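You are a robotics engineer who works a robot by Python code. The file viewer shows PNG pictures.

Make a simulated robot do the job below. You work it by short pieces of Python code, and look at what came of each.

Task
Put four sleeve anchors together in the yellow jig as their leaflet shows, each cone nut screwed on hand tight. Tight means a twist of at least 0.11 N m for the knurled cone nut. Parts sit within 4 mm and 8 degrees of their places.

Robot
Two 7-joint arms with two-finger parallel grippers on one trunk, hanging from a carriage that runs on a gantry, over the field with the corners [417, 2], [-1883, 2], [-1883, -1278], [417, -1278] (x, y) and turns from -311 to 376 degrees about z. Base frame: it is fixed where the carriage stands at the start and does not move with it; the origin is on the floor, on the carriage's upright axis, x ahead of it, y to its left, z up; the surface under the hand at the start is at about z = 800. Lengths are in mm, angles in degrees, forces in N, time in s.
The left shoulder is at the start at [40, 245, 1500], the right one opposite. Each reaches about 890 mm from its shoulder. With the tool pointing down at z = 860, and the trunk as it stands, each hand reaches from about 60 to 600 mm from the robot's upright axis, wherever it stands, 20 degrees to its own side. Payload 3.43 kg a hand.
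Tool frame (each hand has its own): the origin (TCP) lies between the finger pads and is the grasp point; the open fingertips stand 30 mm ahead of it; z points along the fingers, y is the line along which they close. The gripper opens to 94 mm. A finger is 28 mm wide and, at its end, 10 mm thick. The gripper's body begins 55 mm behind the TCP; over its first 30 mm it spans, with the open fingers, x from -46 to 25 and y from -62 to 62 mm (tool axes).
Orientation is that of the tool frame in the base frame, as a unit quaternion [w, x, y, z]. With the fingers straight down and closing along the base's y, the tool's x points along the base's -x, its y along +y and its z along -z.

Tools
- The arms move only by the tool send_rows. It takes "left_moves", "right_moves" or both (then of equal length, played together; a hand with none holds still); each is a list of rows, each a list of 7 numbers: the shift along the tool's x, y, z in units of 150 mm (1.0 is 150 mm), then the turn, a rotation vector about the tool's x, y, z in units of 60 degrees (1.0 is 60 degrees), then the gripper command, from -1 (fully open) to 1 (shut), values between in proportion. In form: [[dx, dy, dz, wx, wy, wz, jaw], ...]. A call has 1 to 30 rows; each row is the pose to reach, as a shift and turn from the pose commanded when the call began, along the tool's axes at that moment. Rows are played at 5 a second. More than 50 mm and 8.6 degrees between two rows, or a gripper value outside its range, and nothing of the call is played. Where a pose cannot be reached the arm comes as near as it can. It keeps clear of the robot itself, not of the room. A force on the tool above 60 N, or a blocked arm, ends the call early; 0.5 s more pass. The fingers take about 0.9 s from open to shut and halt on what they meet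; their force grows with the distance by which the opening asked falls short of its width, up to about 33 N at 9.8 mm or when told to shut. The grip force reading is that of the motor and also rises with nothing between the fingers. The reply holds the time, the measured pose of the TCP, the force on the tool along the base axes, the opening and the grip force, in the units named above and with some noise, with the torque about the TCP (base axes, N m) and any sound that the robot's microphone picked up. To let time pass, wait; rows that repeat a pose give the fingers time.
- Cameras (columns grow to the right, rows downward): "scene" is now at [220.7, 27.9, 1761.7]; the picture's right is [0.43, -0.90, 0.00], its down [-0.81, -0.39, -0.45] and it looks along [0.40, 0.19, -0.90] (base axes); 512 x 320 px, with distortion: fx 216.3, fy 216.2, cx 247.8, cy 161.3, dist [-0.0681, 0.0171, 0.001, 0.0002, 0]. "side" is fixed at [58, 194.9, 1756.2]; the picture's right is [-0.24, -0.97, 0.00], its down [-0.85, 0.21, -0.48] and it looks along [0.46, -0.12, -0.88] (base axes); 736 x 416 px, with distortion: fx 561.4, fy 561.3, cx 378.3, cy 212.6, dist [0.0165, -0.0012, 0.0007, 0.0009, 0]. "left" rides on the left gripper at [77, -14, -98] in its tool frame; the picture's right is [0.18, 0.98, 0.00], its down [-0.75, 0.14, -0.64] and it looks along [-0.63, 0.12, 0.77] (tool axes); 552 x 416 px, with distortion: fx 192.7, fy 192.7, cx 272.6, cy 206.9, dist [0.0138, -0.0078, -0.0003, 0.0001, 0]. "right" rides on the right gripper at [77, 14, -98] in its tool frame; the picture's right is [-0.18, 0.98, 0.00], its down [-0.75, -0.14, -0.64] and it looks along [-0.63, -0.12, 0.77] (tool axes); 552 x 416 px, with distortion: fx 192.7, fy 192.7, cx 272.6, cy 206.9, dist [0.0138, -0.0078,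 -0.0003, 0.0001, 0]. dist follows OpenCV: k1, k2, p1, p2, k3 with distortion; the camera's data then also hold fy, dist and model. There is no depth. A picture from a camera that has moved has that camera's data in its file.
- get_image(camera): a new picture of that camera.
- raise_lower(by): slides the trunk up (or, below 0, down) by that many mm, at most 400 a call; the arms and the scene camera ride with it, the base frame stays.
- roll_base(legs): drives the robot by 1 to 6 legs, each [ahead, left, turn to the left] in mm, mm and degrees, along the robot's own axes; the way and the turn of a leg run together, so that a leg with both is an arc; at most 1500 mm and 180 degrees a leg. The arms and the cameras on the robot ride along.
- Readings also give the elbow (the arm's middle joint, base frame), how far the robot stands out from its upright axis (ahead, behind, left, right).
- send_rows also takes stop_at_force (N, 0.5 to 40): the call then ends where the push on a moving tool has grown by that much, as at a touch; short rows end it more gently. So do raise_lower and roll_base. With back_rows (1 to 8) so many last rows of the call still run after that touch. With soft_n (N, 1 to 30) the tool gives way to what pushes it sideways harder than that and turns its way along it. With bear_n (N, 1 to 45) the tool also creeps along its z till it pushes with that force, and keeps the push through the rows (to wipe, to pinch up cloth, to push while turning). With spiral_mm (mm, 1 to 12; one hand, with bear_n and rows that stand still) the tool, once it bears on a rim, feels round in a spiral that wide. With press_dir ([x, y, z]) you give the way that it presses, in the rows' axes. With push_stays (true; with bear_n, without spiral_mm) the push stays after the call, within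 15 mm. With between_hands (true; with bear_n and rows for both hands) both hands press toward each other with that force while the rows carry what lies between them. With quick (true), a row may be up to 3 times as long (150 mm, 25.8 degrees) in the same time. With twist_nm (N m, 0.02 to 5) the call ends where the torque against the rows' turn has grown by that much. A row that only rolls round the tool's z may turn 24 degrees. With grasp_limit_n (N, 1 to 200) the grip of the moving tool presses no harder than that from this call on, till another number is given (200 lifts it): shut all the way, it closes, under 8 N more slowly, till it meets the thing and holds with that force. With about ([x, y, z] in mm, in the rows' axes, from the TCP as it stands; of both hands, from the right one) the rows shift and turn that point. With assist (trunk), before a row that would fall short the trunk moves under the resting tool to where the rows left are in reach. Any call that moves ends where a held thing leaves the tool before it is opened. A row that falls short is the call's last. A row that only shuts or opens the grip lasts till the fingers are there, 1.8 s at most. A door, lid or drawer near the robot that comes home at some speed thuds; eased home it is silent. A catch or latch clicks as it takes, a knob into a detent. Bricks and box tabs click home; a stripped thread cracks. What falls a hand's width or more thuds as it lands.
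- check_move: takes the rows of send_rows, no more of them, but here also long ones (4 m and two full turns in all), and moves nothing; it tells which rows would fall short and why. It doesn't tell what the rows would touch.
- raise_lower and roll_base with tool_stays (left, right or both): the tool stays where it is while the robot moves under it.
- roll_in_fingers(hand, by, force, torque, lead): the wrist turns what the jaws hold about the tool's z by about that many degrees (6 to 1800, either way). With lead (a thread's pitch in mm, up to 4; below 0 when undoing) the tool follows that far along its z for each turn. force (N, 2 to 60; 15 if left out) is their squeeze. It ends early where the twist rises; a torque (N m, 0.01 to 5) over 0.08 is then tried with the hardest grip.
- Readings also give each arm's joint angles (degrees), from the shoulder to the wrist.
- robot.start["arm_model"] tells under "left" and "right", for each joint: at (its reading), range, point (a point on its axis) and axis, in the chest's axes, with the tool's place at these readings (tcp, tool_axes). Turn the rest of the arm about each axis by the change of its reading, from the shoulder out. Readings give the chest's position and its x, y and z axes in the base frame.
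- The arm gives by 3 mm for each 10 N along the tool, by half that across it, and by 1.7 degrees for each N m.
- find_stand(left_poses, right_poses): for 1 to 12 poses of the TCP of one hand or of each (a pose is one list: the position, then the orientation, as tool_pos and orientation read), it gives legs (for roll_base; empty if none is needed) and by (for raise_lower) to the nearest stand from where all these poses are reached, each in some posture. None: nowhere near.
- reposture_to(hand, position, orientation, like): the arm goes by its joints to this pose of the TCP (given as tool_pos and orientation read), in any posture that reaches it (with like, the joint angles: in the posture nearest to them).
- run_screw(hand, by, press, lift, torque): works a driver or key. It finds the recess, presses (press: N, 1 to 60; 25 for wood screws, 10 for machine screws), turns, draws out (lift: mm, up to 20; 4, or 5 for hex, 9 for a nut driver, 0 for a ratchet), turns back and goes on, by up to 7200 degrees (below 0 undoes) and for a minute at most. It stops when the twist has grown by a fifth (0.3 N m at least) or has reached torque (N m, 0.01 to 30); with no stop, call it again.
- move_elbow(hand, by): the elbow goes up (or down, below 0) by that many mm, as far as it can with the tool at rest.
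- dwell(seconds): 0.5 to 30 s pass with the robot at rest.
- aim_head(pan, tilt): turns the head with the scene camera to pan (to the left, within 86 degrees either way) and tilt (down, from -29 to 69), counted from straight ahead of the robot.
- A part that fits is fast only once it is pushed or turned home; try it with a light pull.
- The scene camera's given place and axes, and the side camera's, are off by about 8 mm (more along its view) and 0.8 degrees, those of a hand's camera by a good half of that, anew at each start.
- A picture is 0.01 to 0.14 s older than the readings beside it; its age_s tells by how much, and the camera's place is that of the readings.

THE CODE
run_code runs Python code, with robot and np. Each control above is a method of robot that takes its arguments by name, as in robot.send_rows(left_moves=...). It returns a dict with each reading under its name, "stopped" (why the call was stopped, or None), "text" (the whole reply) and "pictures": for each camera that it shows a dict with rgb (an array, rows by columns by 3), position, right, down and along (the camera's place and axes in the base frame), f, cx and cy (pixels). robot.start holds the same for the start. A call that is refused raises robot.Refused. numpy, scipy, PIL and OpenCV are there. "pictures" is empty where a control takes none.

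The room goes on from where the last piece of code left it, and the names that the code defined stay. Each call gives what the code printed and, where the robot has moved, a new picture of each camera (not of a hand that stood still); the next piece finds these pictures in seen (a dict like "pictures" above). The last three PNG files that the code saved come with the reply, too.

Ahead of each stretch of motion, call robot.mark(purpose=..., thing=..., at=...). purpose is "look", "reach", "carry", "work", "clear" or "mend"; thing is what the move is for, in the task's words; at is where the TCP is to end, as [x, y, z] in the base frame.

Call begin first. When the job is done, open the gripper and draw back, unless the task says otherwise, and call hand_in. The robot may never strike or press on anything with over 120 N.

Request:
begin()

```text
The code runs in /workdir/runs/start0.
time: 0.0
left_tool_pos: [522.4, 349.5, 1018.6]
left_orientation: [0.001, -0.001, 1.0, 0.0]
left_ft_force: [-0.3, 0.0, 0.6]
left_wrist_torque: [-0.04, -0.01, 0.0]
left_opening: 93.8
left_gripper_force: 0.0
left_joint angles: [16.9, 3.6, 11.9, 81.2, -0.4, -98.5, -12.0]
left_elbow: [168.8, 273.0, 1185.6]
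right_tool_pos: [619.4, -95.0, 1057.9]
right_orientation: [0.0, 0.0, 1.0, 0.0]
right_ft_force: [0.8, 0.2, 0.3]
right_wrist_torque: [-0.03, -0.01, -0.02]
right_opening: 94.1
right_gripper_force: 0.1
right_joint angles: [38.0, -9.2, -11.7, 54.7, 0.5, -93.6, 14.3]
right_elbow: [268.9, -184.6, 1256.9]
trunk travel left (down, up): [-653.0, 128.0]
robot x, y, heading: [-0.2, 1.8, -0.1]
stands out: [667.0, 94.0, 413.0, 312.0]
chest position: [0.2, -1.2, 1501.1]
chest axes: [[1.0, 0.0, 0.0], [0.0, 1.0, 0.0], [0.0, 0.0, 1.0]]
head pan, tilt: [25.5, 63.5]
at 0 s; pictures: scene, right, left, side
```

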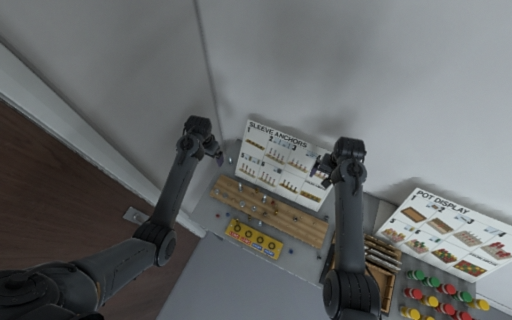

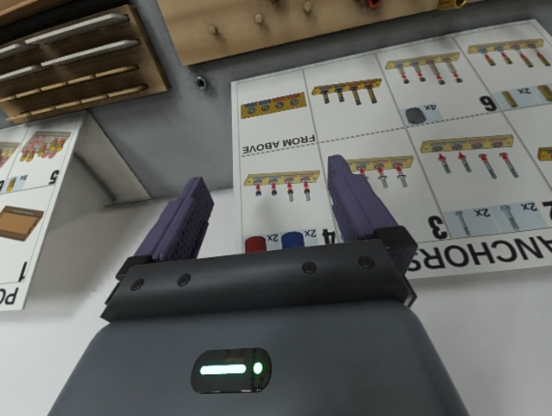

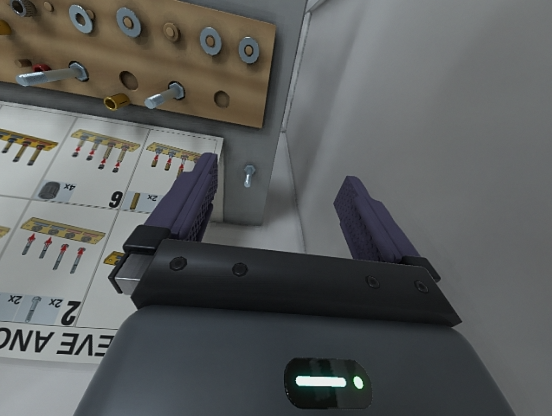

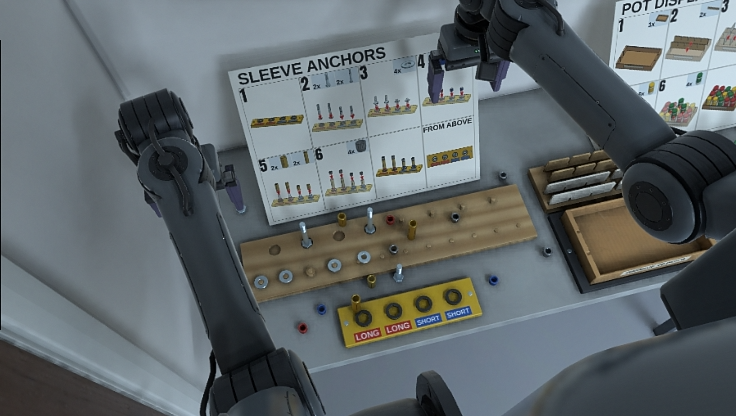

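```python
from PIL import Image
import cv2, json
print(robot.start.keys())
P=robot.start['pictures']
for k,v in P.items():
    print(k,{a:(b if a!='rgb' else b.shape) for a,b in v.items()})
def crop(pic,box,s,name):
    im=Image.fromarray(pic['rgb'] if isinstance(pic,dict) else pic).crop(box)
    im=im.resize((int(im.width*s),int(im.height*s)),Image.LANCZOS); im.save(name); return im
crop(P['side'],(220,30,500,230),5,'a.png')
crop(P['side'],(220,160,580,360),4,'b.png')
crop(P['right'],(220,10,552,290),4,'c.png')
print(json.dumps(robot.start['arm_model']))
```

```text
dict_keys(['stopped', 'text', 'time', 'left_tool_pos', 'left_orientation', 'left_ft_force', 'left_wrist_torque', 'left_opening', 'left_gripper_force', 'left_joint angles', 'left_elbow', 'right_tool_pos', 'right_orientation', 'right_ft_force', 'right_wrist_torque', 'right_opening', 'right_gripper_force', 'right_joint angles', 'right_elbow', 'trunk travel left (down, up)', 'robot x, y, heading', 'stands out', 'chest position', 'chest axes', 'head pan, tilt', 'pictures', 'arm_model'])
scene {'position': array([ 220.7,   27.9, 1761.7]), 'right': array([ 0.4304, -0.9026,  0.    ]), 'down': array([-0.8079, -0.3852, -0.4461]), 'along': array([ 0.4026,  0.192 , -0.895 ]), 'f': 216.3, 'cx': 247.8, 'cy': 161.3, 'fy': 216.2, 'dist': array([-0.0681,  0.0171,  0.001 ,  0.0002,  0.    ]), 'model': 'radial', 'age_s': 0.035, 'rgb': (320, 512, 3)}
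right {'position': array([ 542.7,  -79.7, 1156.8]), 'right': array([0.1852, 0.9827, 0.0014]), 'down': array([ 0.7528, -0.1427,  0.6427]), 'along': array([ 0.6317, -0.118 , -0.7661]), 'f': 192.7, 'cx': 272.6, 'cy': 206.9, 'fy': 192.7, 'dist': array([ 0.0138, -0.0078, -0.0003,  0.0001,  0.    ]), 'model': 'radial', 'age_s': 0.025, 'rgb': (416, 552, 3)}
left {'position': array([ 444.4,  336. , 1117.3]), 'right': array([-0.1851,  0.9827, -0.    ]), 'down': array([0.7544, 0.1421, 0.6408]), 'along': array([ 0.6297,  0.1186, -0.7678]), 'f': 192.7, 'cx': 272.6, 'cy': 206.9, 'fy': 192.7, 'dist': array([ 0.0138, -0.0078, -0.0003,  0.0001,  0.    ]), 'model': 'radial', 'age_s': 0.026, 'rgb': (416, 552, 3)}
side {'position': array([  58. ,  194.9, 1756.2]), 'right': array([-0.244 , -0.9698,  0.    ]), 'down': array([-0.8527,  0.2145, -0.4763]), 'along': array([ 0.4619, -0.1162, -0.8793]), 'f': 561.4, 'cx': 378.3, 'cy': 212.6, 'fy': 561.3, 'dist': array([ 0.0165, -0.0012,  0.0007,  0.0009,  0.    ]), 'model': 'radial', 'age_s': 0.026, 'rgb': (416, 736, 3)}
{"left": {"at": [16.91, 3.61, 11.91, 81.23, -0.39, -98.51, -12.04], "range": [[-66.0, 170.0], [-23.0, 147.0], [-147.0, 147.0], [2.0, 144.0], [-84.0, 84.0], [-115.0, 115.0], [-172.0, 172.0]], "point": [[40.0, 173.2, 0.0], [40.0, 246.2, 0.0], [69.5, 252.6, -97.0], [167.5, 274.0, -314.2], [445.4, 335.3, -303.2], [521.0, 351.4, -291.7], [521.0, 351.4, -346.7]], "axis": [[0.0, -1.0, 0.0], [0.9568, 0.0, 0.2908], [-0.2902, -0.063, 0.9549], [0.2154, -0.9765, 0.001], [-0.1447, -0.0309, 0.989], [0.2088, -0.978, 0.0], [-0.0001, 0.0, 1.0]], "slides": [false, false, false, false, false, false, false], "tcp": [521.0, 351.4, -481.7], "tool_axes": [[-1.0, -0.0001, -0.0001], [-0.0001, 1.0, 0.0], [0.0001, 0.0, -1.0]]}, "right": {"at": [37.99, -9.21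, -11.67, 54.68, 0.48, -93.6, 14.35], "range": [[-66.0, 170.0], [-23.0, 147.0], [-147.0, 147.0], [2.0, 144.0], [-84.0, 84.0], [-115.0, 115.0], [-172.0, 172.0]], "point": [[40.0, -173.2, 0.0], [40.0, -246.2, 0.0], [101.8, -229.9, -79.1], [269.4, -185.7, -243.9], [544.4, -113.0, -257.3], [619.9, -93.7, -252.4], [619.9, -93.7, -307.4]], "axis": [[0.0, -1.0, 0.0], [-0.7881, 0.0, -0.6156], [0.6076, 0.16, -0.7779], [0.2558, -0.9667, 0.001], [0.061, 0.0151, -0.998], [0.2477, -0.9688, 0.0005], [0.0002, -0.0005, -1.0]], "slides": [false, false, false, false, false, false, false], "tcp": [620.0, -93.7, -442.4], "tool_axes": [[-1.0, 0.0001, -0.0002], [0.0001, 1.0, -0.0005], [0.0002, -0.0005, -1.0]]}}
at 0 s; pictures: a.png, b.png, c.png
```

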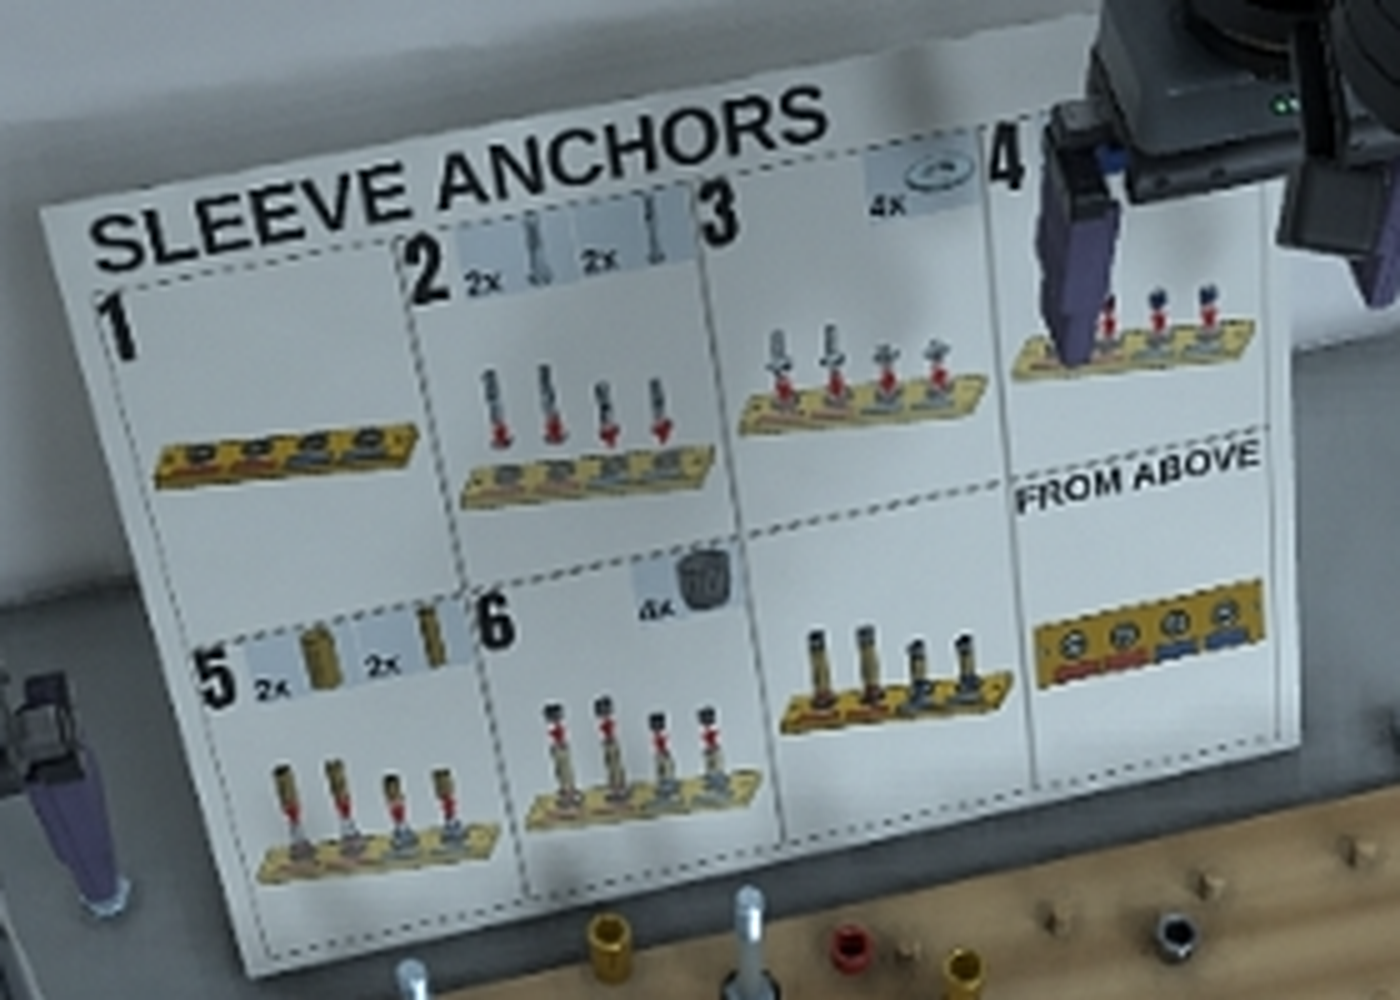

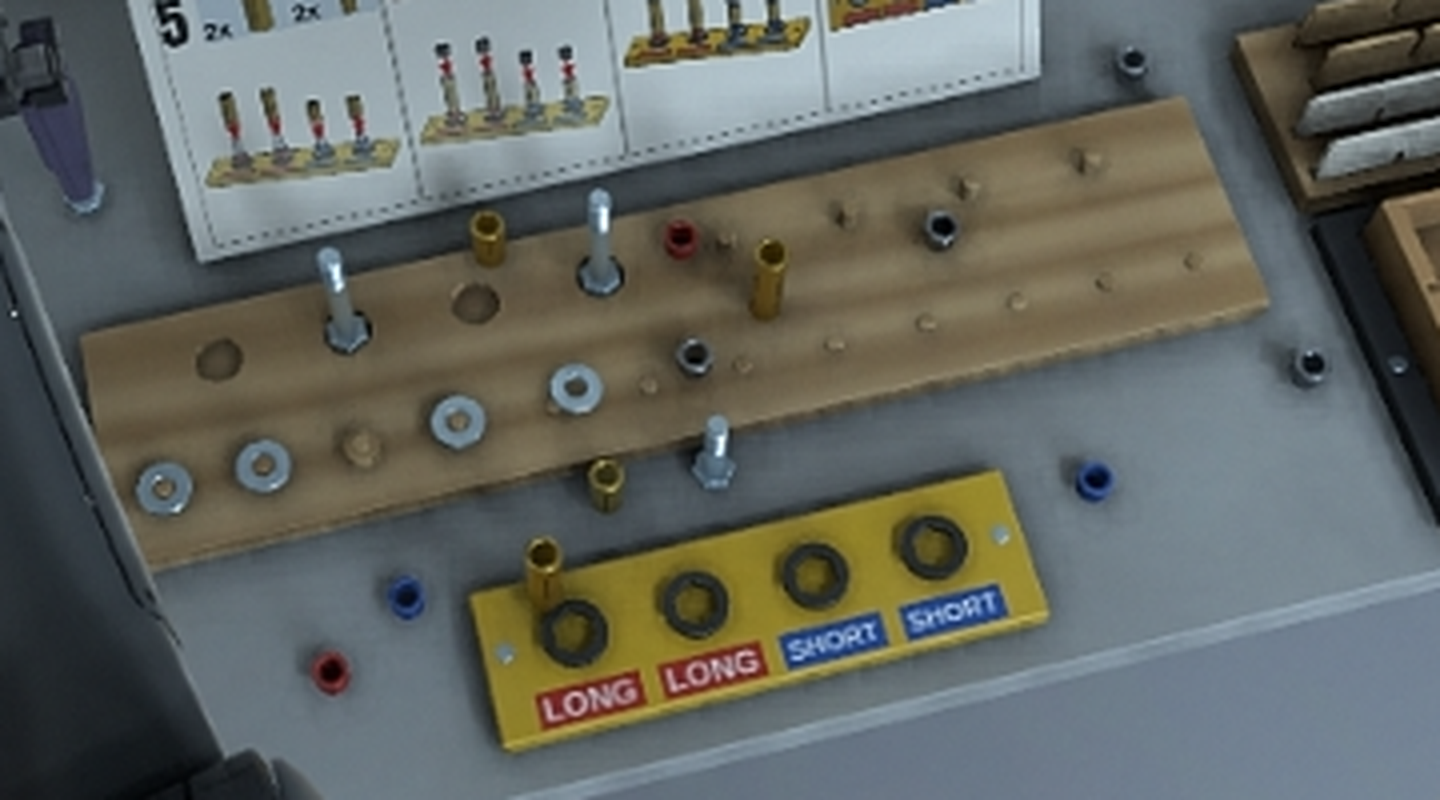

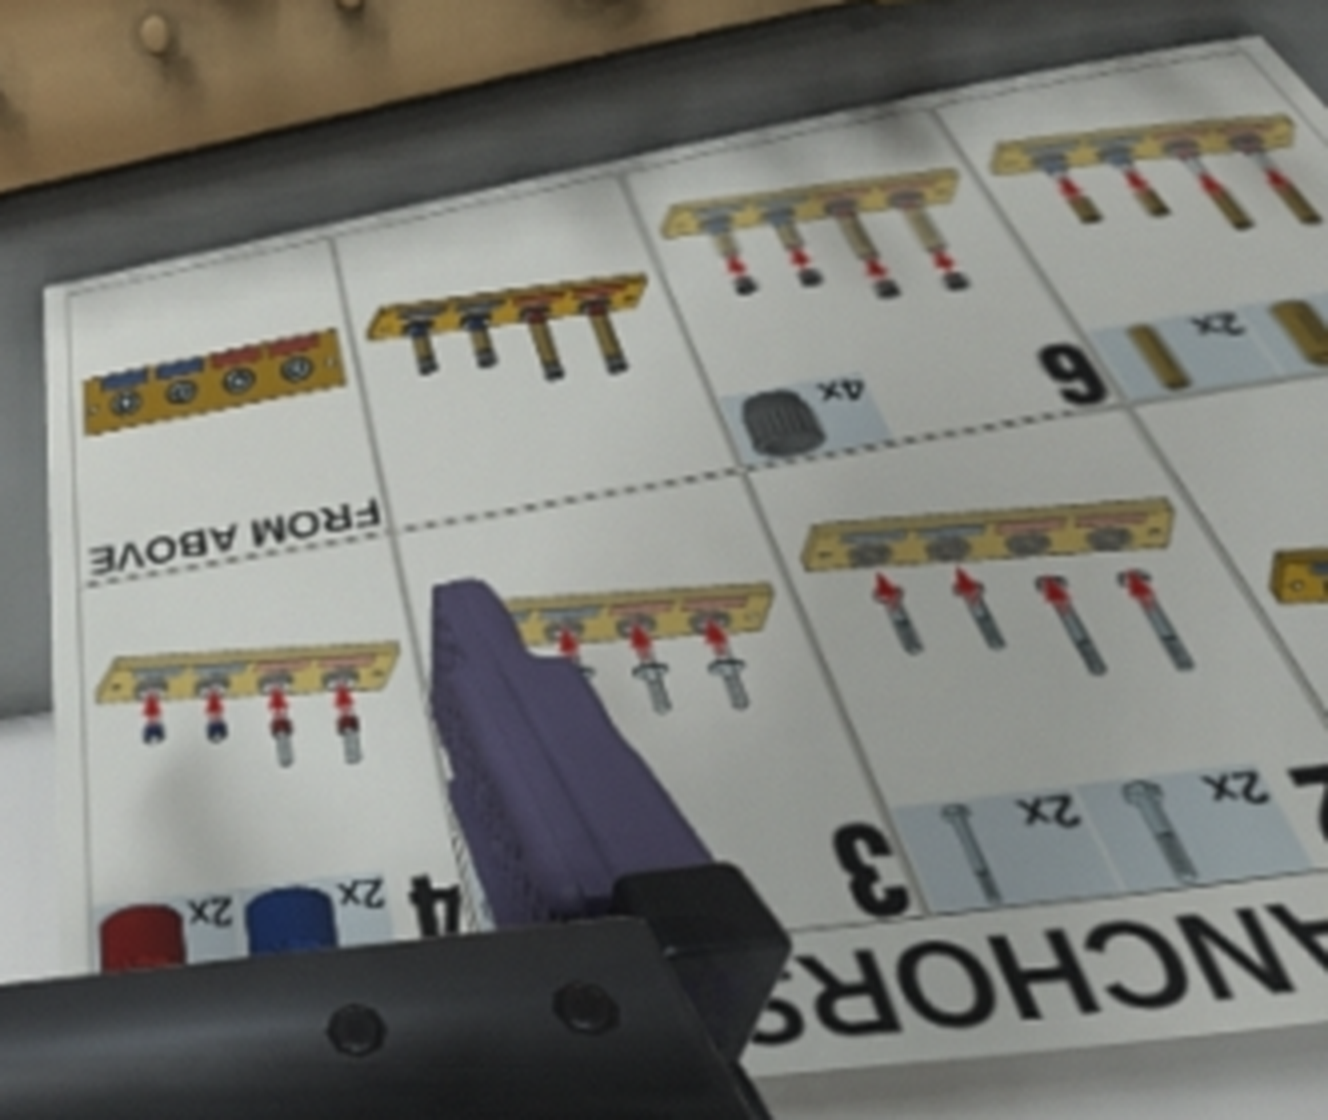

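```python
def avg(cam,n=8):
    ps=[robot.get_image(camera=cam)['pictures'][cam] for _ in range(n)]
    p=dict(ps[-1]); p['rgb']=np.clip(np.mean([q['rgb'].astype(float) for q in ps],0),0,255).round().astype(np.uint8)
    for k in ['position','right','down','along']:
        p[k]=np.mean([q[k] for q in ps],0)
    return p
r=robot.get_image(camera='side'); print(r.keys(), r['text'])
A0={c:avg(c) for c in ['side','scene','left','right']}
crop(A0['left'],(0,0,300,220),5,'a.png')
crop(A0['scene'],(195,140,345,290),8,'b.png')
crop(A0['right'],(150,0,480,120),5,'c.png')
```

```text
dict_keys(['stopped', 'text', 'taken', 'pictures']) taken
at 0 s; pictures: a.png, b.png, c.png
```

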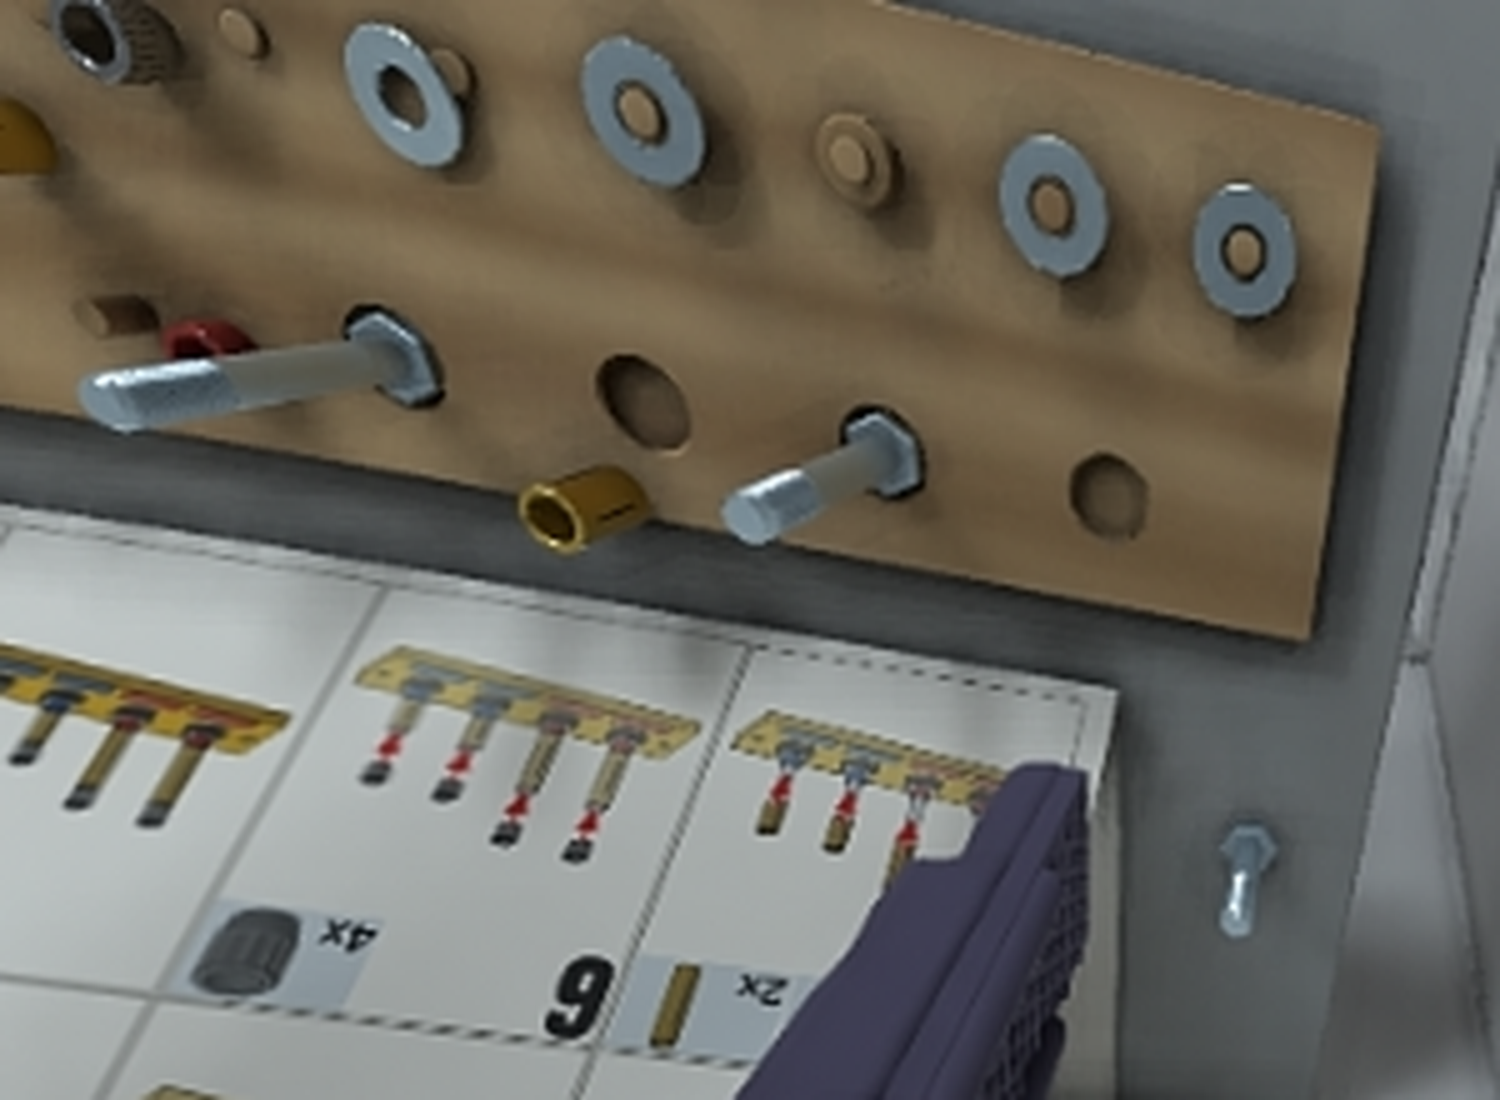

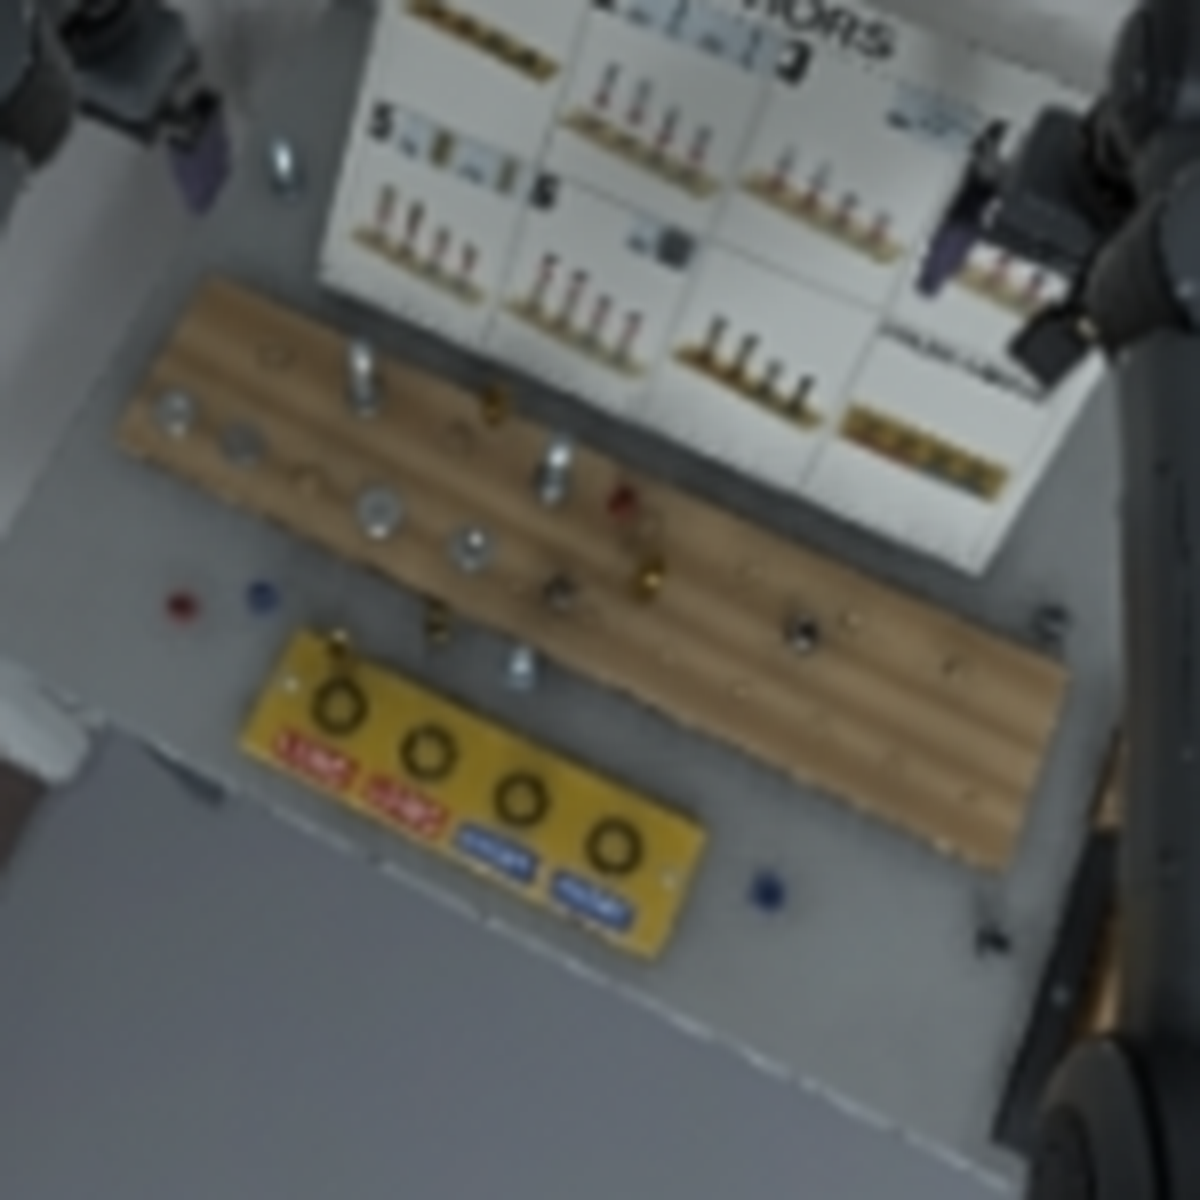

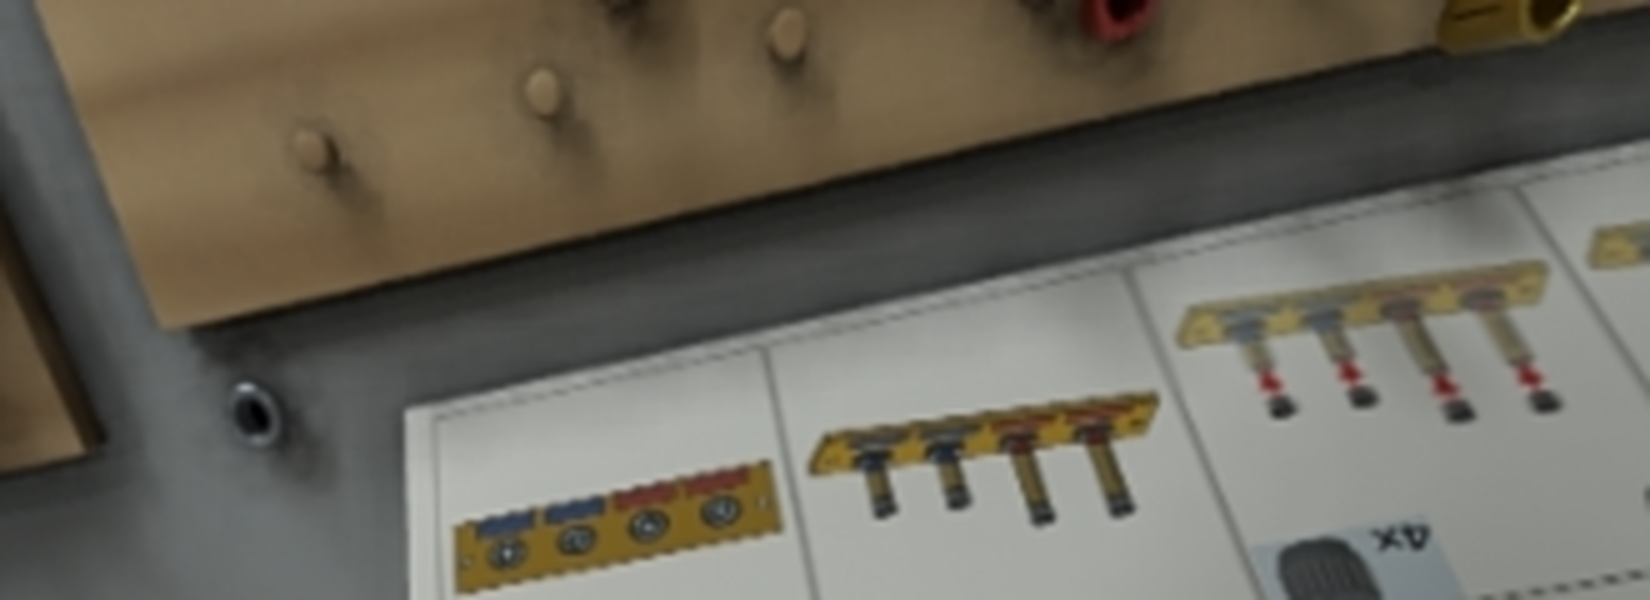

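```python
from scipy.spatial.transform import Rotation as Rot
from scipy.optimize import least_squares
np.set_printoptions(precision=2,suppress=True,linewidth=160)
def Kd(p): return np.array([[p['f'],0,p['cx']],[0,p.get('fy',p['f']),p['cy']],[0,0,1.]]),np.array(p['dist'],float)
def Rc(p):
    M=np.stack([p['right'],p['down'],p['along']],1); U,_,Vt=np.linalg.svd(M); return U@Vt
def ray(p,uv):
    K,d=Kd(p); n=cv2.undistortPoints(np.array([[uv]],float),K,d)[0,0]
    v=Rc(p)@np.array([n[0],n[1],1.]); return np.array(p['position'],float),v/np.linalg.norm(v)
def onz(p,uv,z):
    o,v=ray(p,uv); return o+v*(z-o[2])/v[2]
def proj(p,X):
    K,d=Kd(p); X=np.atleast_2d(np.array(X,float)); Y=(X-p['position'])@Rc(p)
    x=Y[:,0]/Y[:,2]; y=Y[:,1]/Y[:,2]; r2=x*x+y*y; k=1+d[0]*r2+d[1]*r2*r2+d[4]*r2**3
    xd=x*k+2*d[2]*x*y+d[3]*(r2+2*x*x); yd=y*k+d[2]*(r2+2*y*y)+2*d[3]*x*y
    return np.stack([K[0,0]*xd+K[0,2],K[1,1]*yd+K[1,2]],1)
def tri(obs):
    A=np.zeros((3,3));b=np.zeros(3);rs=[]
    for p,uv in obs:
        o,v=ray(p,uv);M=np.eye(3)-np.outer(v,v);A+=M;b+=M@o;rs.append((o,M))
    X=np.linalg.solve(A,b); return X,[round(float(np.linalg.norm(M@(X-o))),1) for o,M in rs]
def cp(box0,s,uv): return (box0[0]+uv[0]/s-0.5,box0[1]+uv[1]/s-0.5)
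S=lambda u,v:(A0['side'],cp((220,160),4,(u,v)))
L=lambda u,v:(A0['left'],cp((0,0),5,(u,v)))
Rr=lambda u,v:(A0['right'],cp((150,0),5,(u,v)))
C=lambda u,v:(A0['scene'],cp((195,140),8,(u,v)))
pts={
'board FL':[S(82,335),L(1310,640),C(213,275)],
'board FR':[S(1185,97),Rr(165,330),C(1068,675)],
'w1':[S(165,488),L(1245,250),C(175,412)],
'w2':[S(263,465),L(1053,205),C(240,442)],
'w3':[S(458,421),L(643,112),C(378,510)],
'w4':[S(576,388),L(403,96),C(470,546)],
'boltA top':[S(329,258),L(750,517),C(360,348)],
'boltB top':[S(598,198),L(108,402),C(560,447)],
'sleeveS top':[S(486,224),L(552,517),Rr(1552,5)],
'nut1':[S(694,354),L(88,38)],
'nut3':[S(1131,60),Rr(252,413)],
'red':[S(681,236),Rr(1118,8)],
'leaf BL':[S(200,262),L(1118,690),C(320,278)],
'leaf BR':[S(1040,75),Rr(405,410),C(978,575)],
'farbolt head':[S(85,200),L(1248,848)],
}
for k,o in pts.items(): print(k,*tri(o))
for k,uv,z in [('jig1',(574,632),815),('jig2',(694,604),815),('jig3',(814,575),815),('jig4',(933,546),815),('shortbolt',(714,470),805),('red',(330,670),812),('blue1',(405,595),812),('blue2',(1095,480),812),('nut4',(1310,365),815),('nut2',(941,228),825),('sleeveS2',(605,472),830),('sleeveL1',(543,552),860),('sleeveL2',(770,252),865)]:
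    print(k,onz(*S(*uv),z))
```

```text
board FL [548.22 332.42 797.41] [12.5, 4.9, 13.6]
board FR [ 537.87 -209.39  814.71] [11.2, 4.0, 14.7]
w1 [455.41 303.96 817.39] [11.1, 4.6, 11.9]
w2 [455.35 260.07 818.67] [10.8, 3.5, 10.9]
w3 [454.87 170.96 818.58] [11.0, 2.1, 11.3]
w4 [460.31 115.55 813.88] [10.4, 1.7, 11.4]
boltA top [516.94 210.6  881.33] [10.9, 1.7, 11.6]
boltB top [513.81  89.77 886.77] [11.6, 3.0, 14.3]
sleeveS top [544.12 140.02 839.57] [6.1, 4.4, 2.5]
nut1 [462.    66.51 835.21] [2.9, 2.9]
nut3 [ 564.2  -183.18  836.26] [3.6, 3.6]
red [528.88  50.31 819.8 ] [4.4, 4.4]
leaf BL [577.5  272.87 790.55] [12.0, 2.8, 13.1]
leaf BR [ 569.8  -147.92  810.94] [11.4, 3.8, 13.8]
farbolt head [623.13 325.24 808.09] [3.7, 3.7]
jig1 [358.71 146.57 815.  ]
jig2 [358.21  93.01 815.  ]
jig3 [358.17  38.66 815.  ]
jig4 [358.26 -15.94 815.  ]
shortbolt [420.15  66.96 805.  ]
red [368.91 252.14 812.  ]
blue1 [393.96 214.26 812.  ]
blue2 [371.32 -96.56 812.  ]
nut4 [ 399.76 -210.24  815.  ]
nut2 [504.08 -65.38 825.  ]
sleeveS2 [421.44 117.22 830.  ]
sleeveL1 [381.17 153.48 860.  ]
sleeveL2 [491.94  23.6  865.  ]
at 0 s; pictures: none, as the robot has not moved
```

```python
ps=[robot.get_image(camera='left')['pictures']['left'] for _ in range(5)]
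for p in ps: print(p['position'],np.round(p['along'],4).tolist(),np.round(p['right'],4).tolist())
def gam(im,g=0.7): return (255*(im/255.)**g).astype(np.uint8)
crop(gam(A0['left']['rgb']),(0,0,552,416),2.5,'a.png')
crop(gam(A0['side']['rgb']),(0,0,736,416),2,'b.png')
crop(gam(A0['scene']['rgb']),(0,0,512,320),3,'c.png')
```

```text
[ 444.4  336.  1117.3] [0.6297, 0.1186, -0.7678] [-0.1851, 0.9827, -0.0]
[ 444.4  336.  1117.3] [0.6297, 0.1186, -0.7678] [-0.1851, 0.9827, -0.0]
[ 444.4  336.  1117.3] [0.6297, 0.1186, -0.7678] [-0.1851, 0.9827, -0.0]
[ 444.4  336.  1117.3] [0.6297, 0.1186, -0.7678] [-0.1851, 0.9827, -0.0]
[ 444.4  336.  1117.3] [0.6297, 0.1186, -0.7678] [-0.1851, 0.9827, -0.0]
at 0 s; pictures: a.png, b.png, c.png
```

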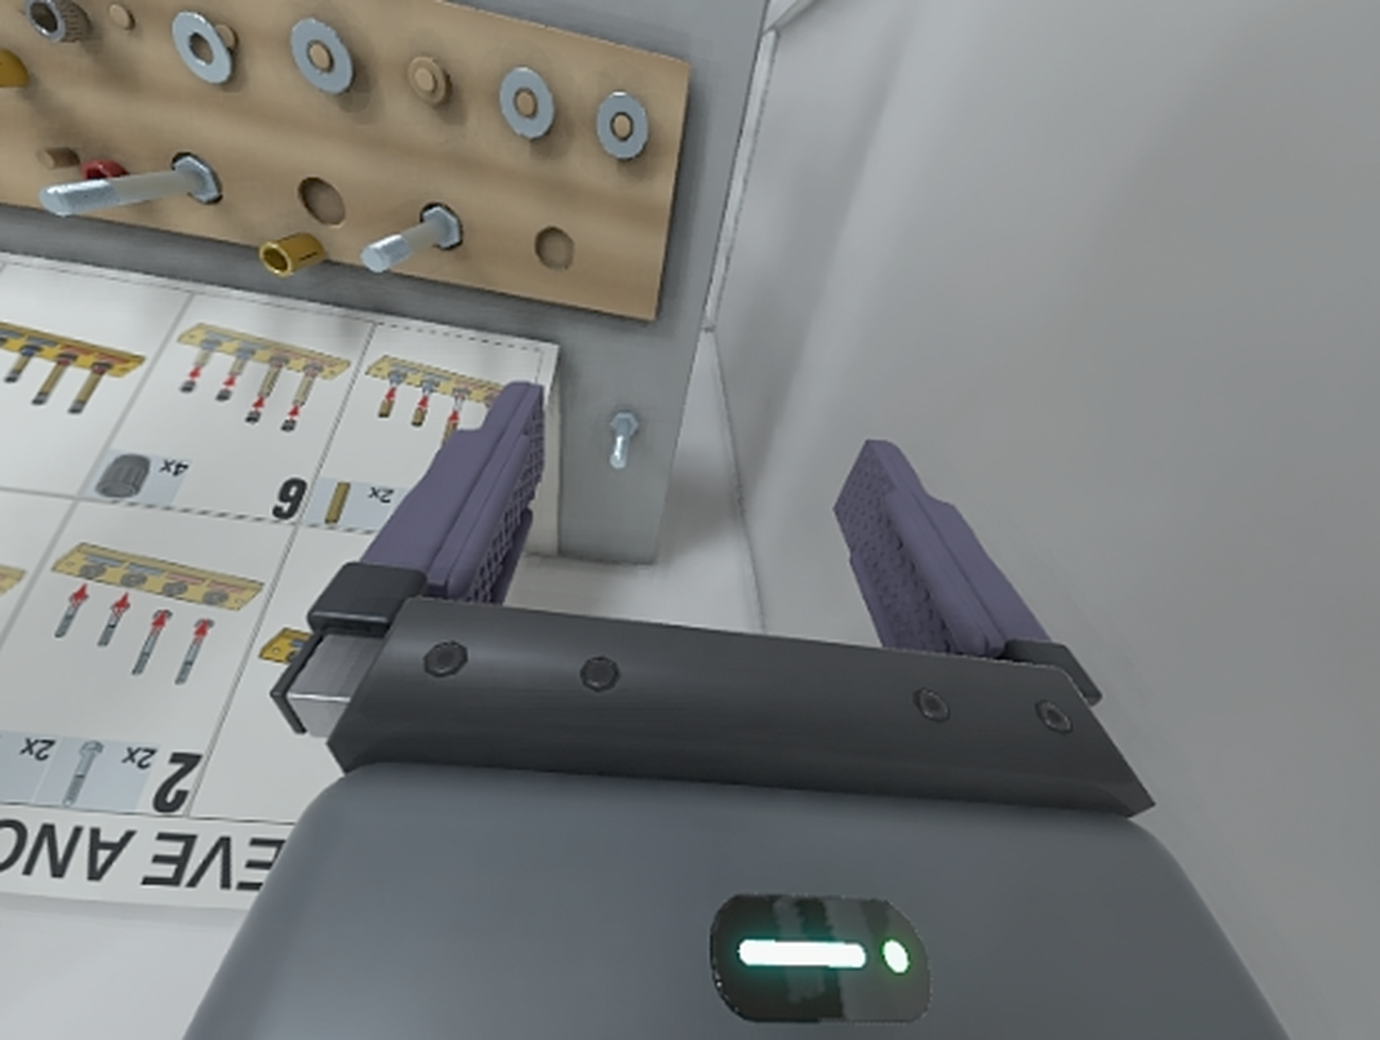

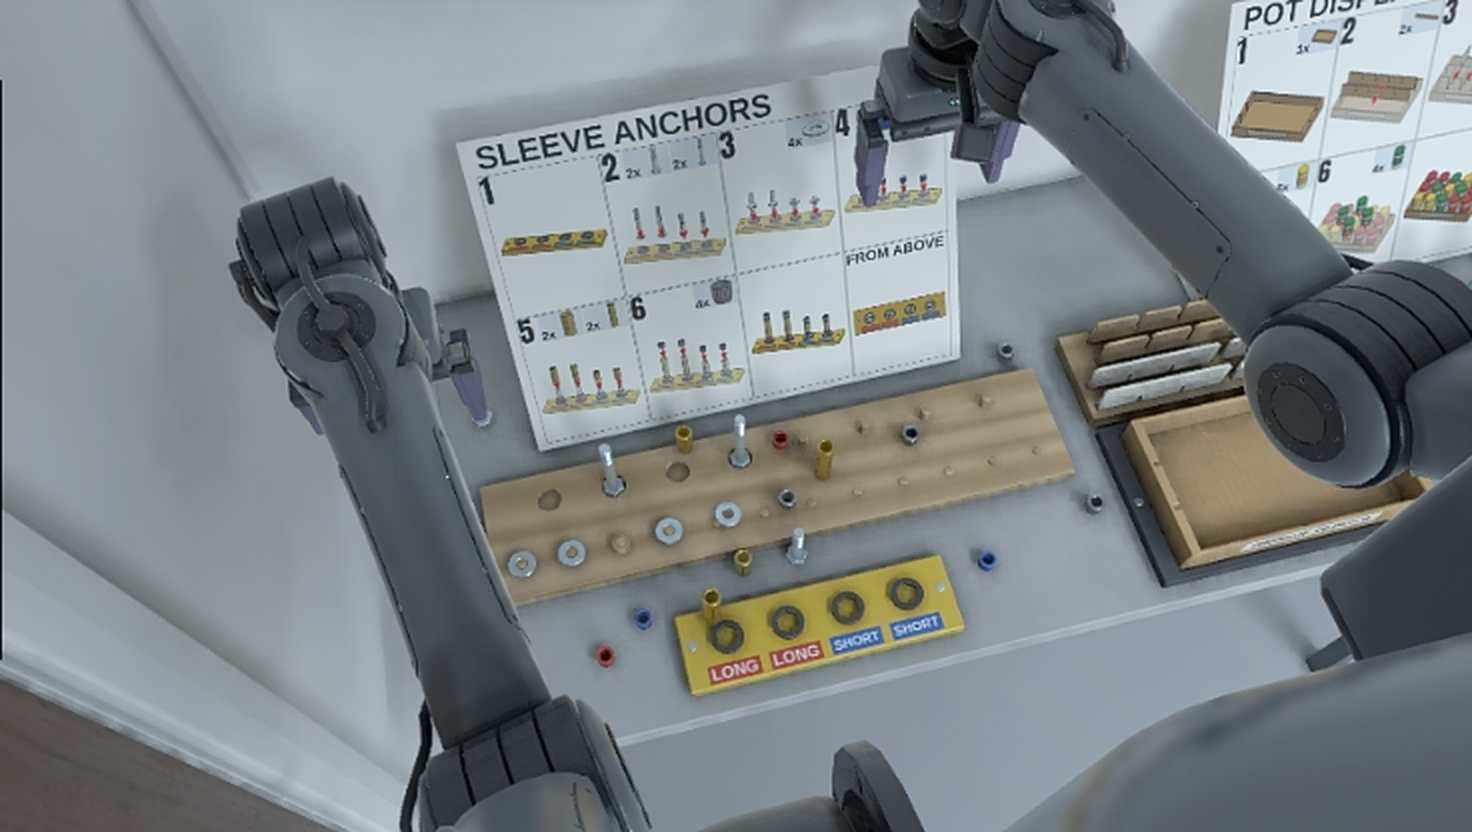

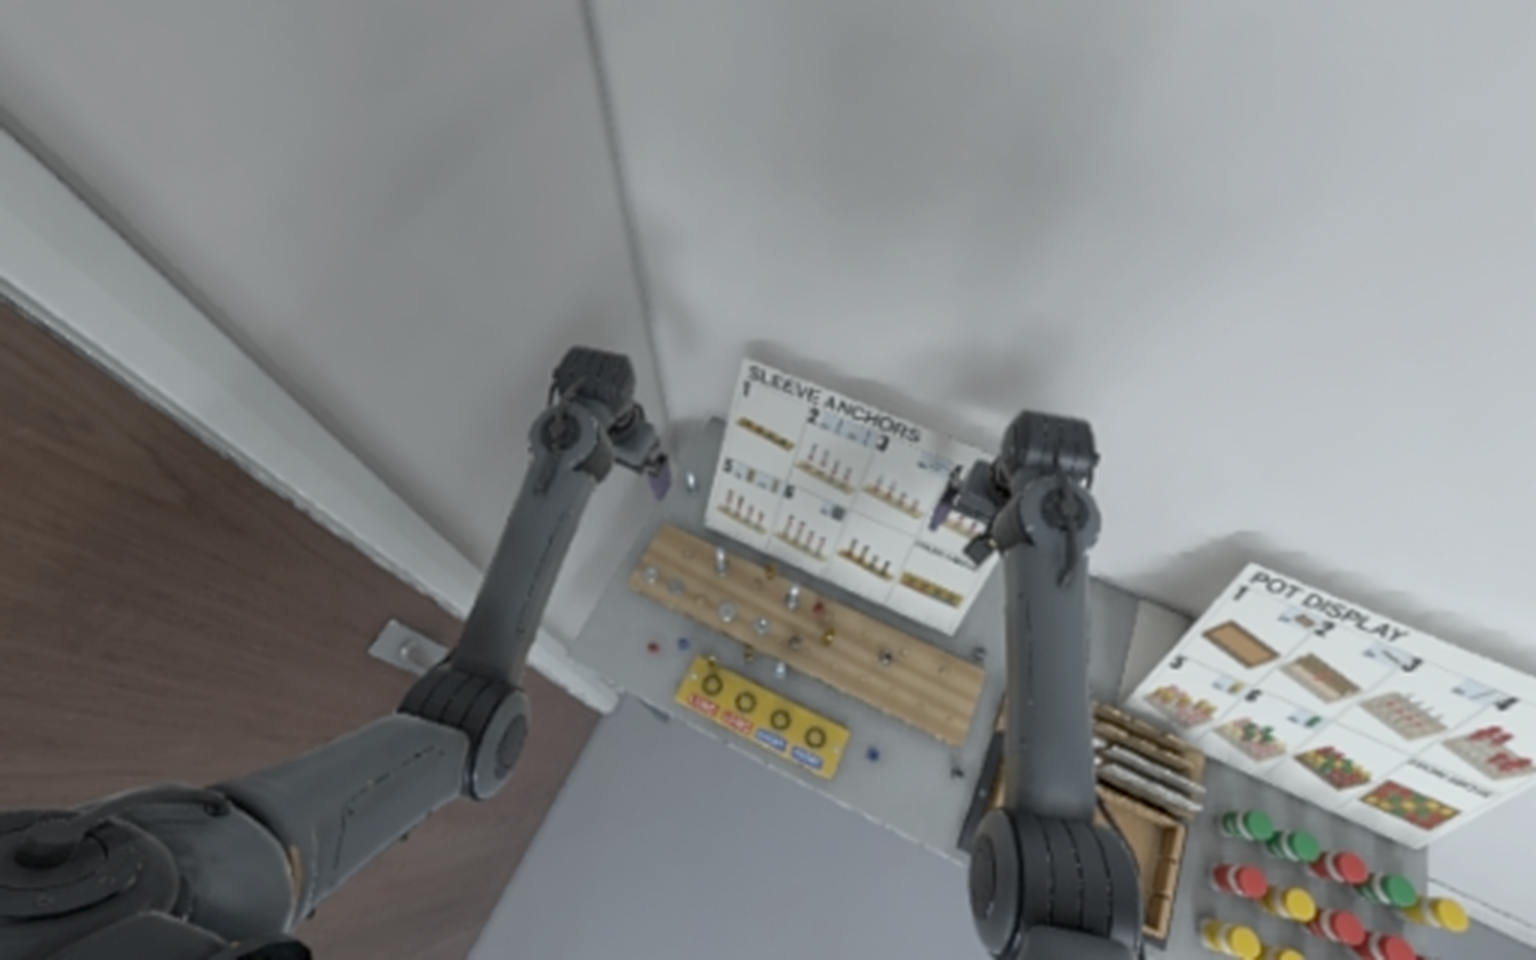

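```python
print('wall corner floor',onz(A0['left'],(710/2.5,328/2.5),0),onz(A0['left'],(710/2.5,328/2.5),80))
print('table corner',onz(A0['left'],(655/2.5,562/2.5),800))
print('leaf TL',tri([(A0['side'],(457/2-.5,142/2-.5)),(A0['scene'],(745/3-.5,360/3-.5))]))
# leaflet top-left with y=272 from side ray
o,v=ray(A0['side'],(457/2-.5,142/2-.5)); print(o+v*(272-o[1])/v[1])
# panel corners seen by side and left / right
print('2/3/6 crossing',tri([(A0['side'],cp((220,30),5,(742,538))),(A0['right'],cp((220,10),4,(745,468)))]))
print('1/2/5/6 crossing',tri([(A0['side'],cp((220,30),5,(466,594))),(A0['left'],cp((0,0),5,(592,1050)))]))
def q2R(q): return Rot.from_quat([q[1],q[2],q[3],q[0]])
def R2q(R): x,y,z,w=R.as_quat(); return [w,x,y,z]
RD=Rot.from_matrix(np.diag([-1.,1,-1]))
def Ryaw(a): return Rot.from_euler('z',a,degrees=True)*RD
ST={h:(np.array(robot.start[h+'_tool_pos']),q2R(robot.start[h+'_orientation'])) for h in ['left','right']}
def row_for(h,p,R,jaw,base=None):
    p0,R0=base or ST[h]
    return list(R0.inv().apply(np.array(p)-p0)/150)+list(np.degrees((R0.inv()*R).as_rotvec())/60)+[jaw]
for h,p in [('left',(623,325,855)),('left',(517,210,885)),('left',(514,90,885)),('left',(358,147,885)),('left',(358,-16,860)),('left',(420,67,860)),('right',(514,90,885)),('right',(420,67,860)),('right',(358,147,900)),('right',(358,-16,860)),('right',(564,-183,835))]:
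    r=robot.check_move(**{h+'_moves':[row_for(h,p,RD,0)]}); print(h,p,r['text'])
```

```text
wall corner floor [798.71 468.58   0.  ] [773.34 459.09  80.  ]
table corner [762.49 370.84 800.  ]
leaf TL (array([ 702.74,  263.63, 1082.73]), [13.9, 13.9])
[ 701.99  272.   1098.33]
2/3/6 crossing (array([649.08,  63.78, 920.55]), [3.9, 3.9])
1/2/5/6 crossing (array([648.38, 166.48, 924.09]), [2.6, 2.6])
left (623, 325, 855) left hand would fall short: row 1 (row 1: the arm is stretched; short by 44.0 mm and 0.0 degrees; the last pose is in reach with the trunk moved by -200.0 mm; with assist the robot looks for a place from which the rows are in reach)
left (517, 210, 885) every row is in reach
left (514, 90, 885) every row is in reach
left (358, 147, 885) every row is in reach
left (358, -16, 860) every row is in reach
left (420, 67, 860) every row is in reach
right (514, 90, 885) right hand would fall short: row 1 (row 1: the arm would meet the robot's body; short by 66.0 mm and 0.0 degrees; the last pose is in reach with the trunk moved by -150.0 mm; with assist the robot looks for a place from which the rows are in reach)
right (420, 67, 860) every row is in reach
right (358, 147, 900) right hand would fall short: row 1 (row 1: the arm would meet the robot's body; short by 13.0 mm and 0.0 degrees; the last pose is in reach with the trunk moved by -50.0 mm; with assist the robot looks for a place from which the rows are in reach)
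right (358, -16, 860) every row is in reach
right (564, -183, 835) right hand would fall short: row 1 (row 1: the arm is stretched; short by 24.0 mm and 0.0 degrees; the last pose is in reach with the trunk moved by -100.0 mm; with assist the robot looks for a place from which the rows are in reach)
at 0 s; pictures: scene, side
```

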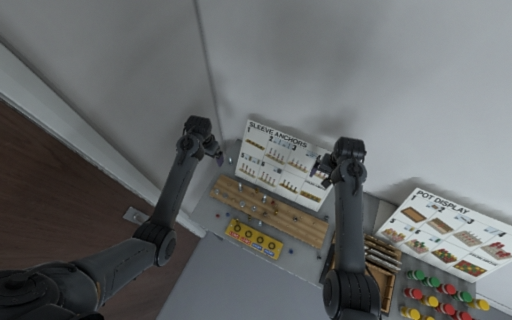

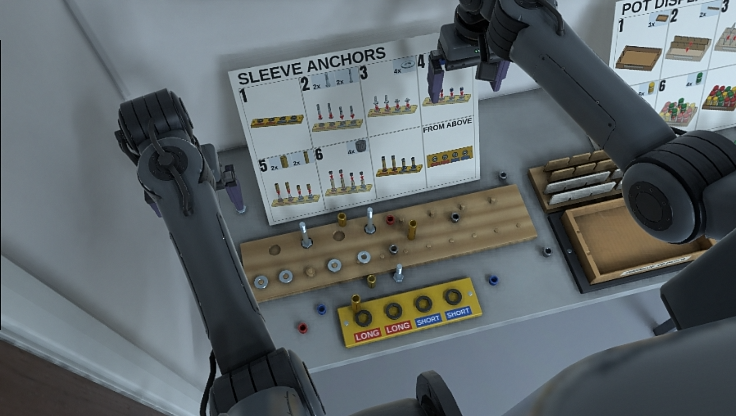

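```python
def pose(p,yaw=0): return [float(x) for x in p]+[float(x) for x in R2q(Ryaw(yaw))]
Lp=[pose((623,325,868),-50),pose((455,304,838)),pose((369,252,833)),pose((358,147,960)),pose((358,-16,840)),pose((358,-16,940)),pose((544,140,850)),pose((529,50,840)),pose((492,24,870))]
Rp=[pose((564,-183,835)),pose((400,-210,833)),pose((504,-65,840)),pose((371,-96,833))]
r=robot.find_stand(left_poses=Lp); print(r['text'])
r=robot.find_stand(left_poses=Lp+Rp[:3]); print(r['text'])
r=robot.find_stand(left_poses=Lp,right_poses=Rp+[pose((358,93,930)),pose((358,-16,880))]); print(r['text'])
```

```text
legs: [[150.0, 0.0, 0.0]]
by: -100.0
legs: [[225.0, -150.0, 0.0]]
by: -100.0
legs: [[150.0, 0.0, 0.0]]
by: -100.0
at 0 s; pictures: scene, side
```

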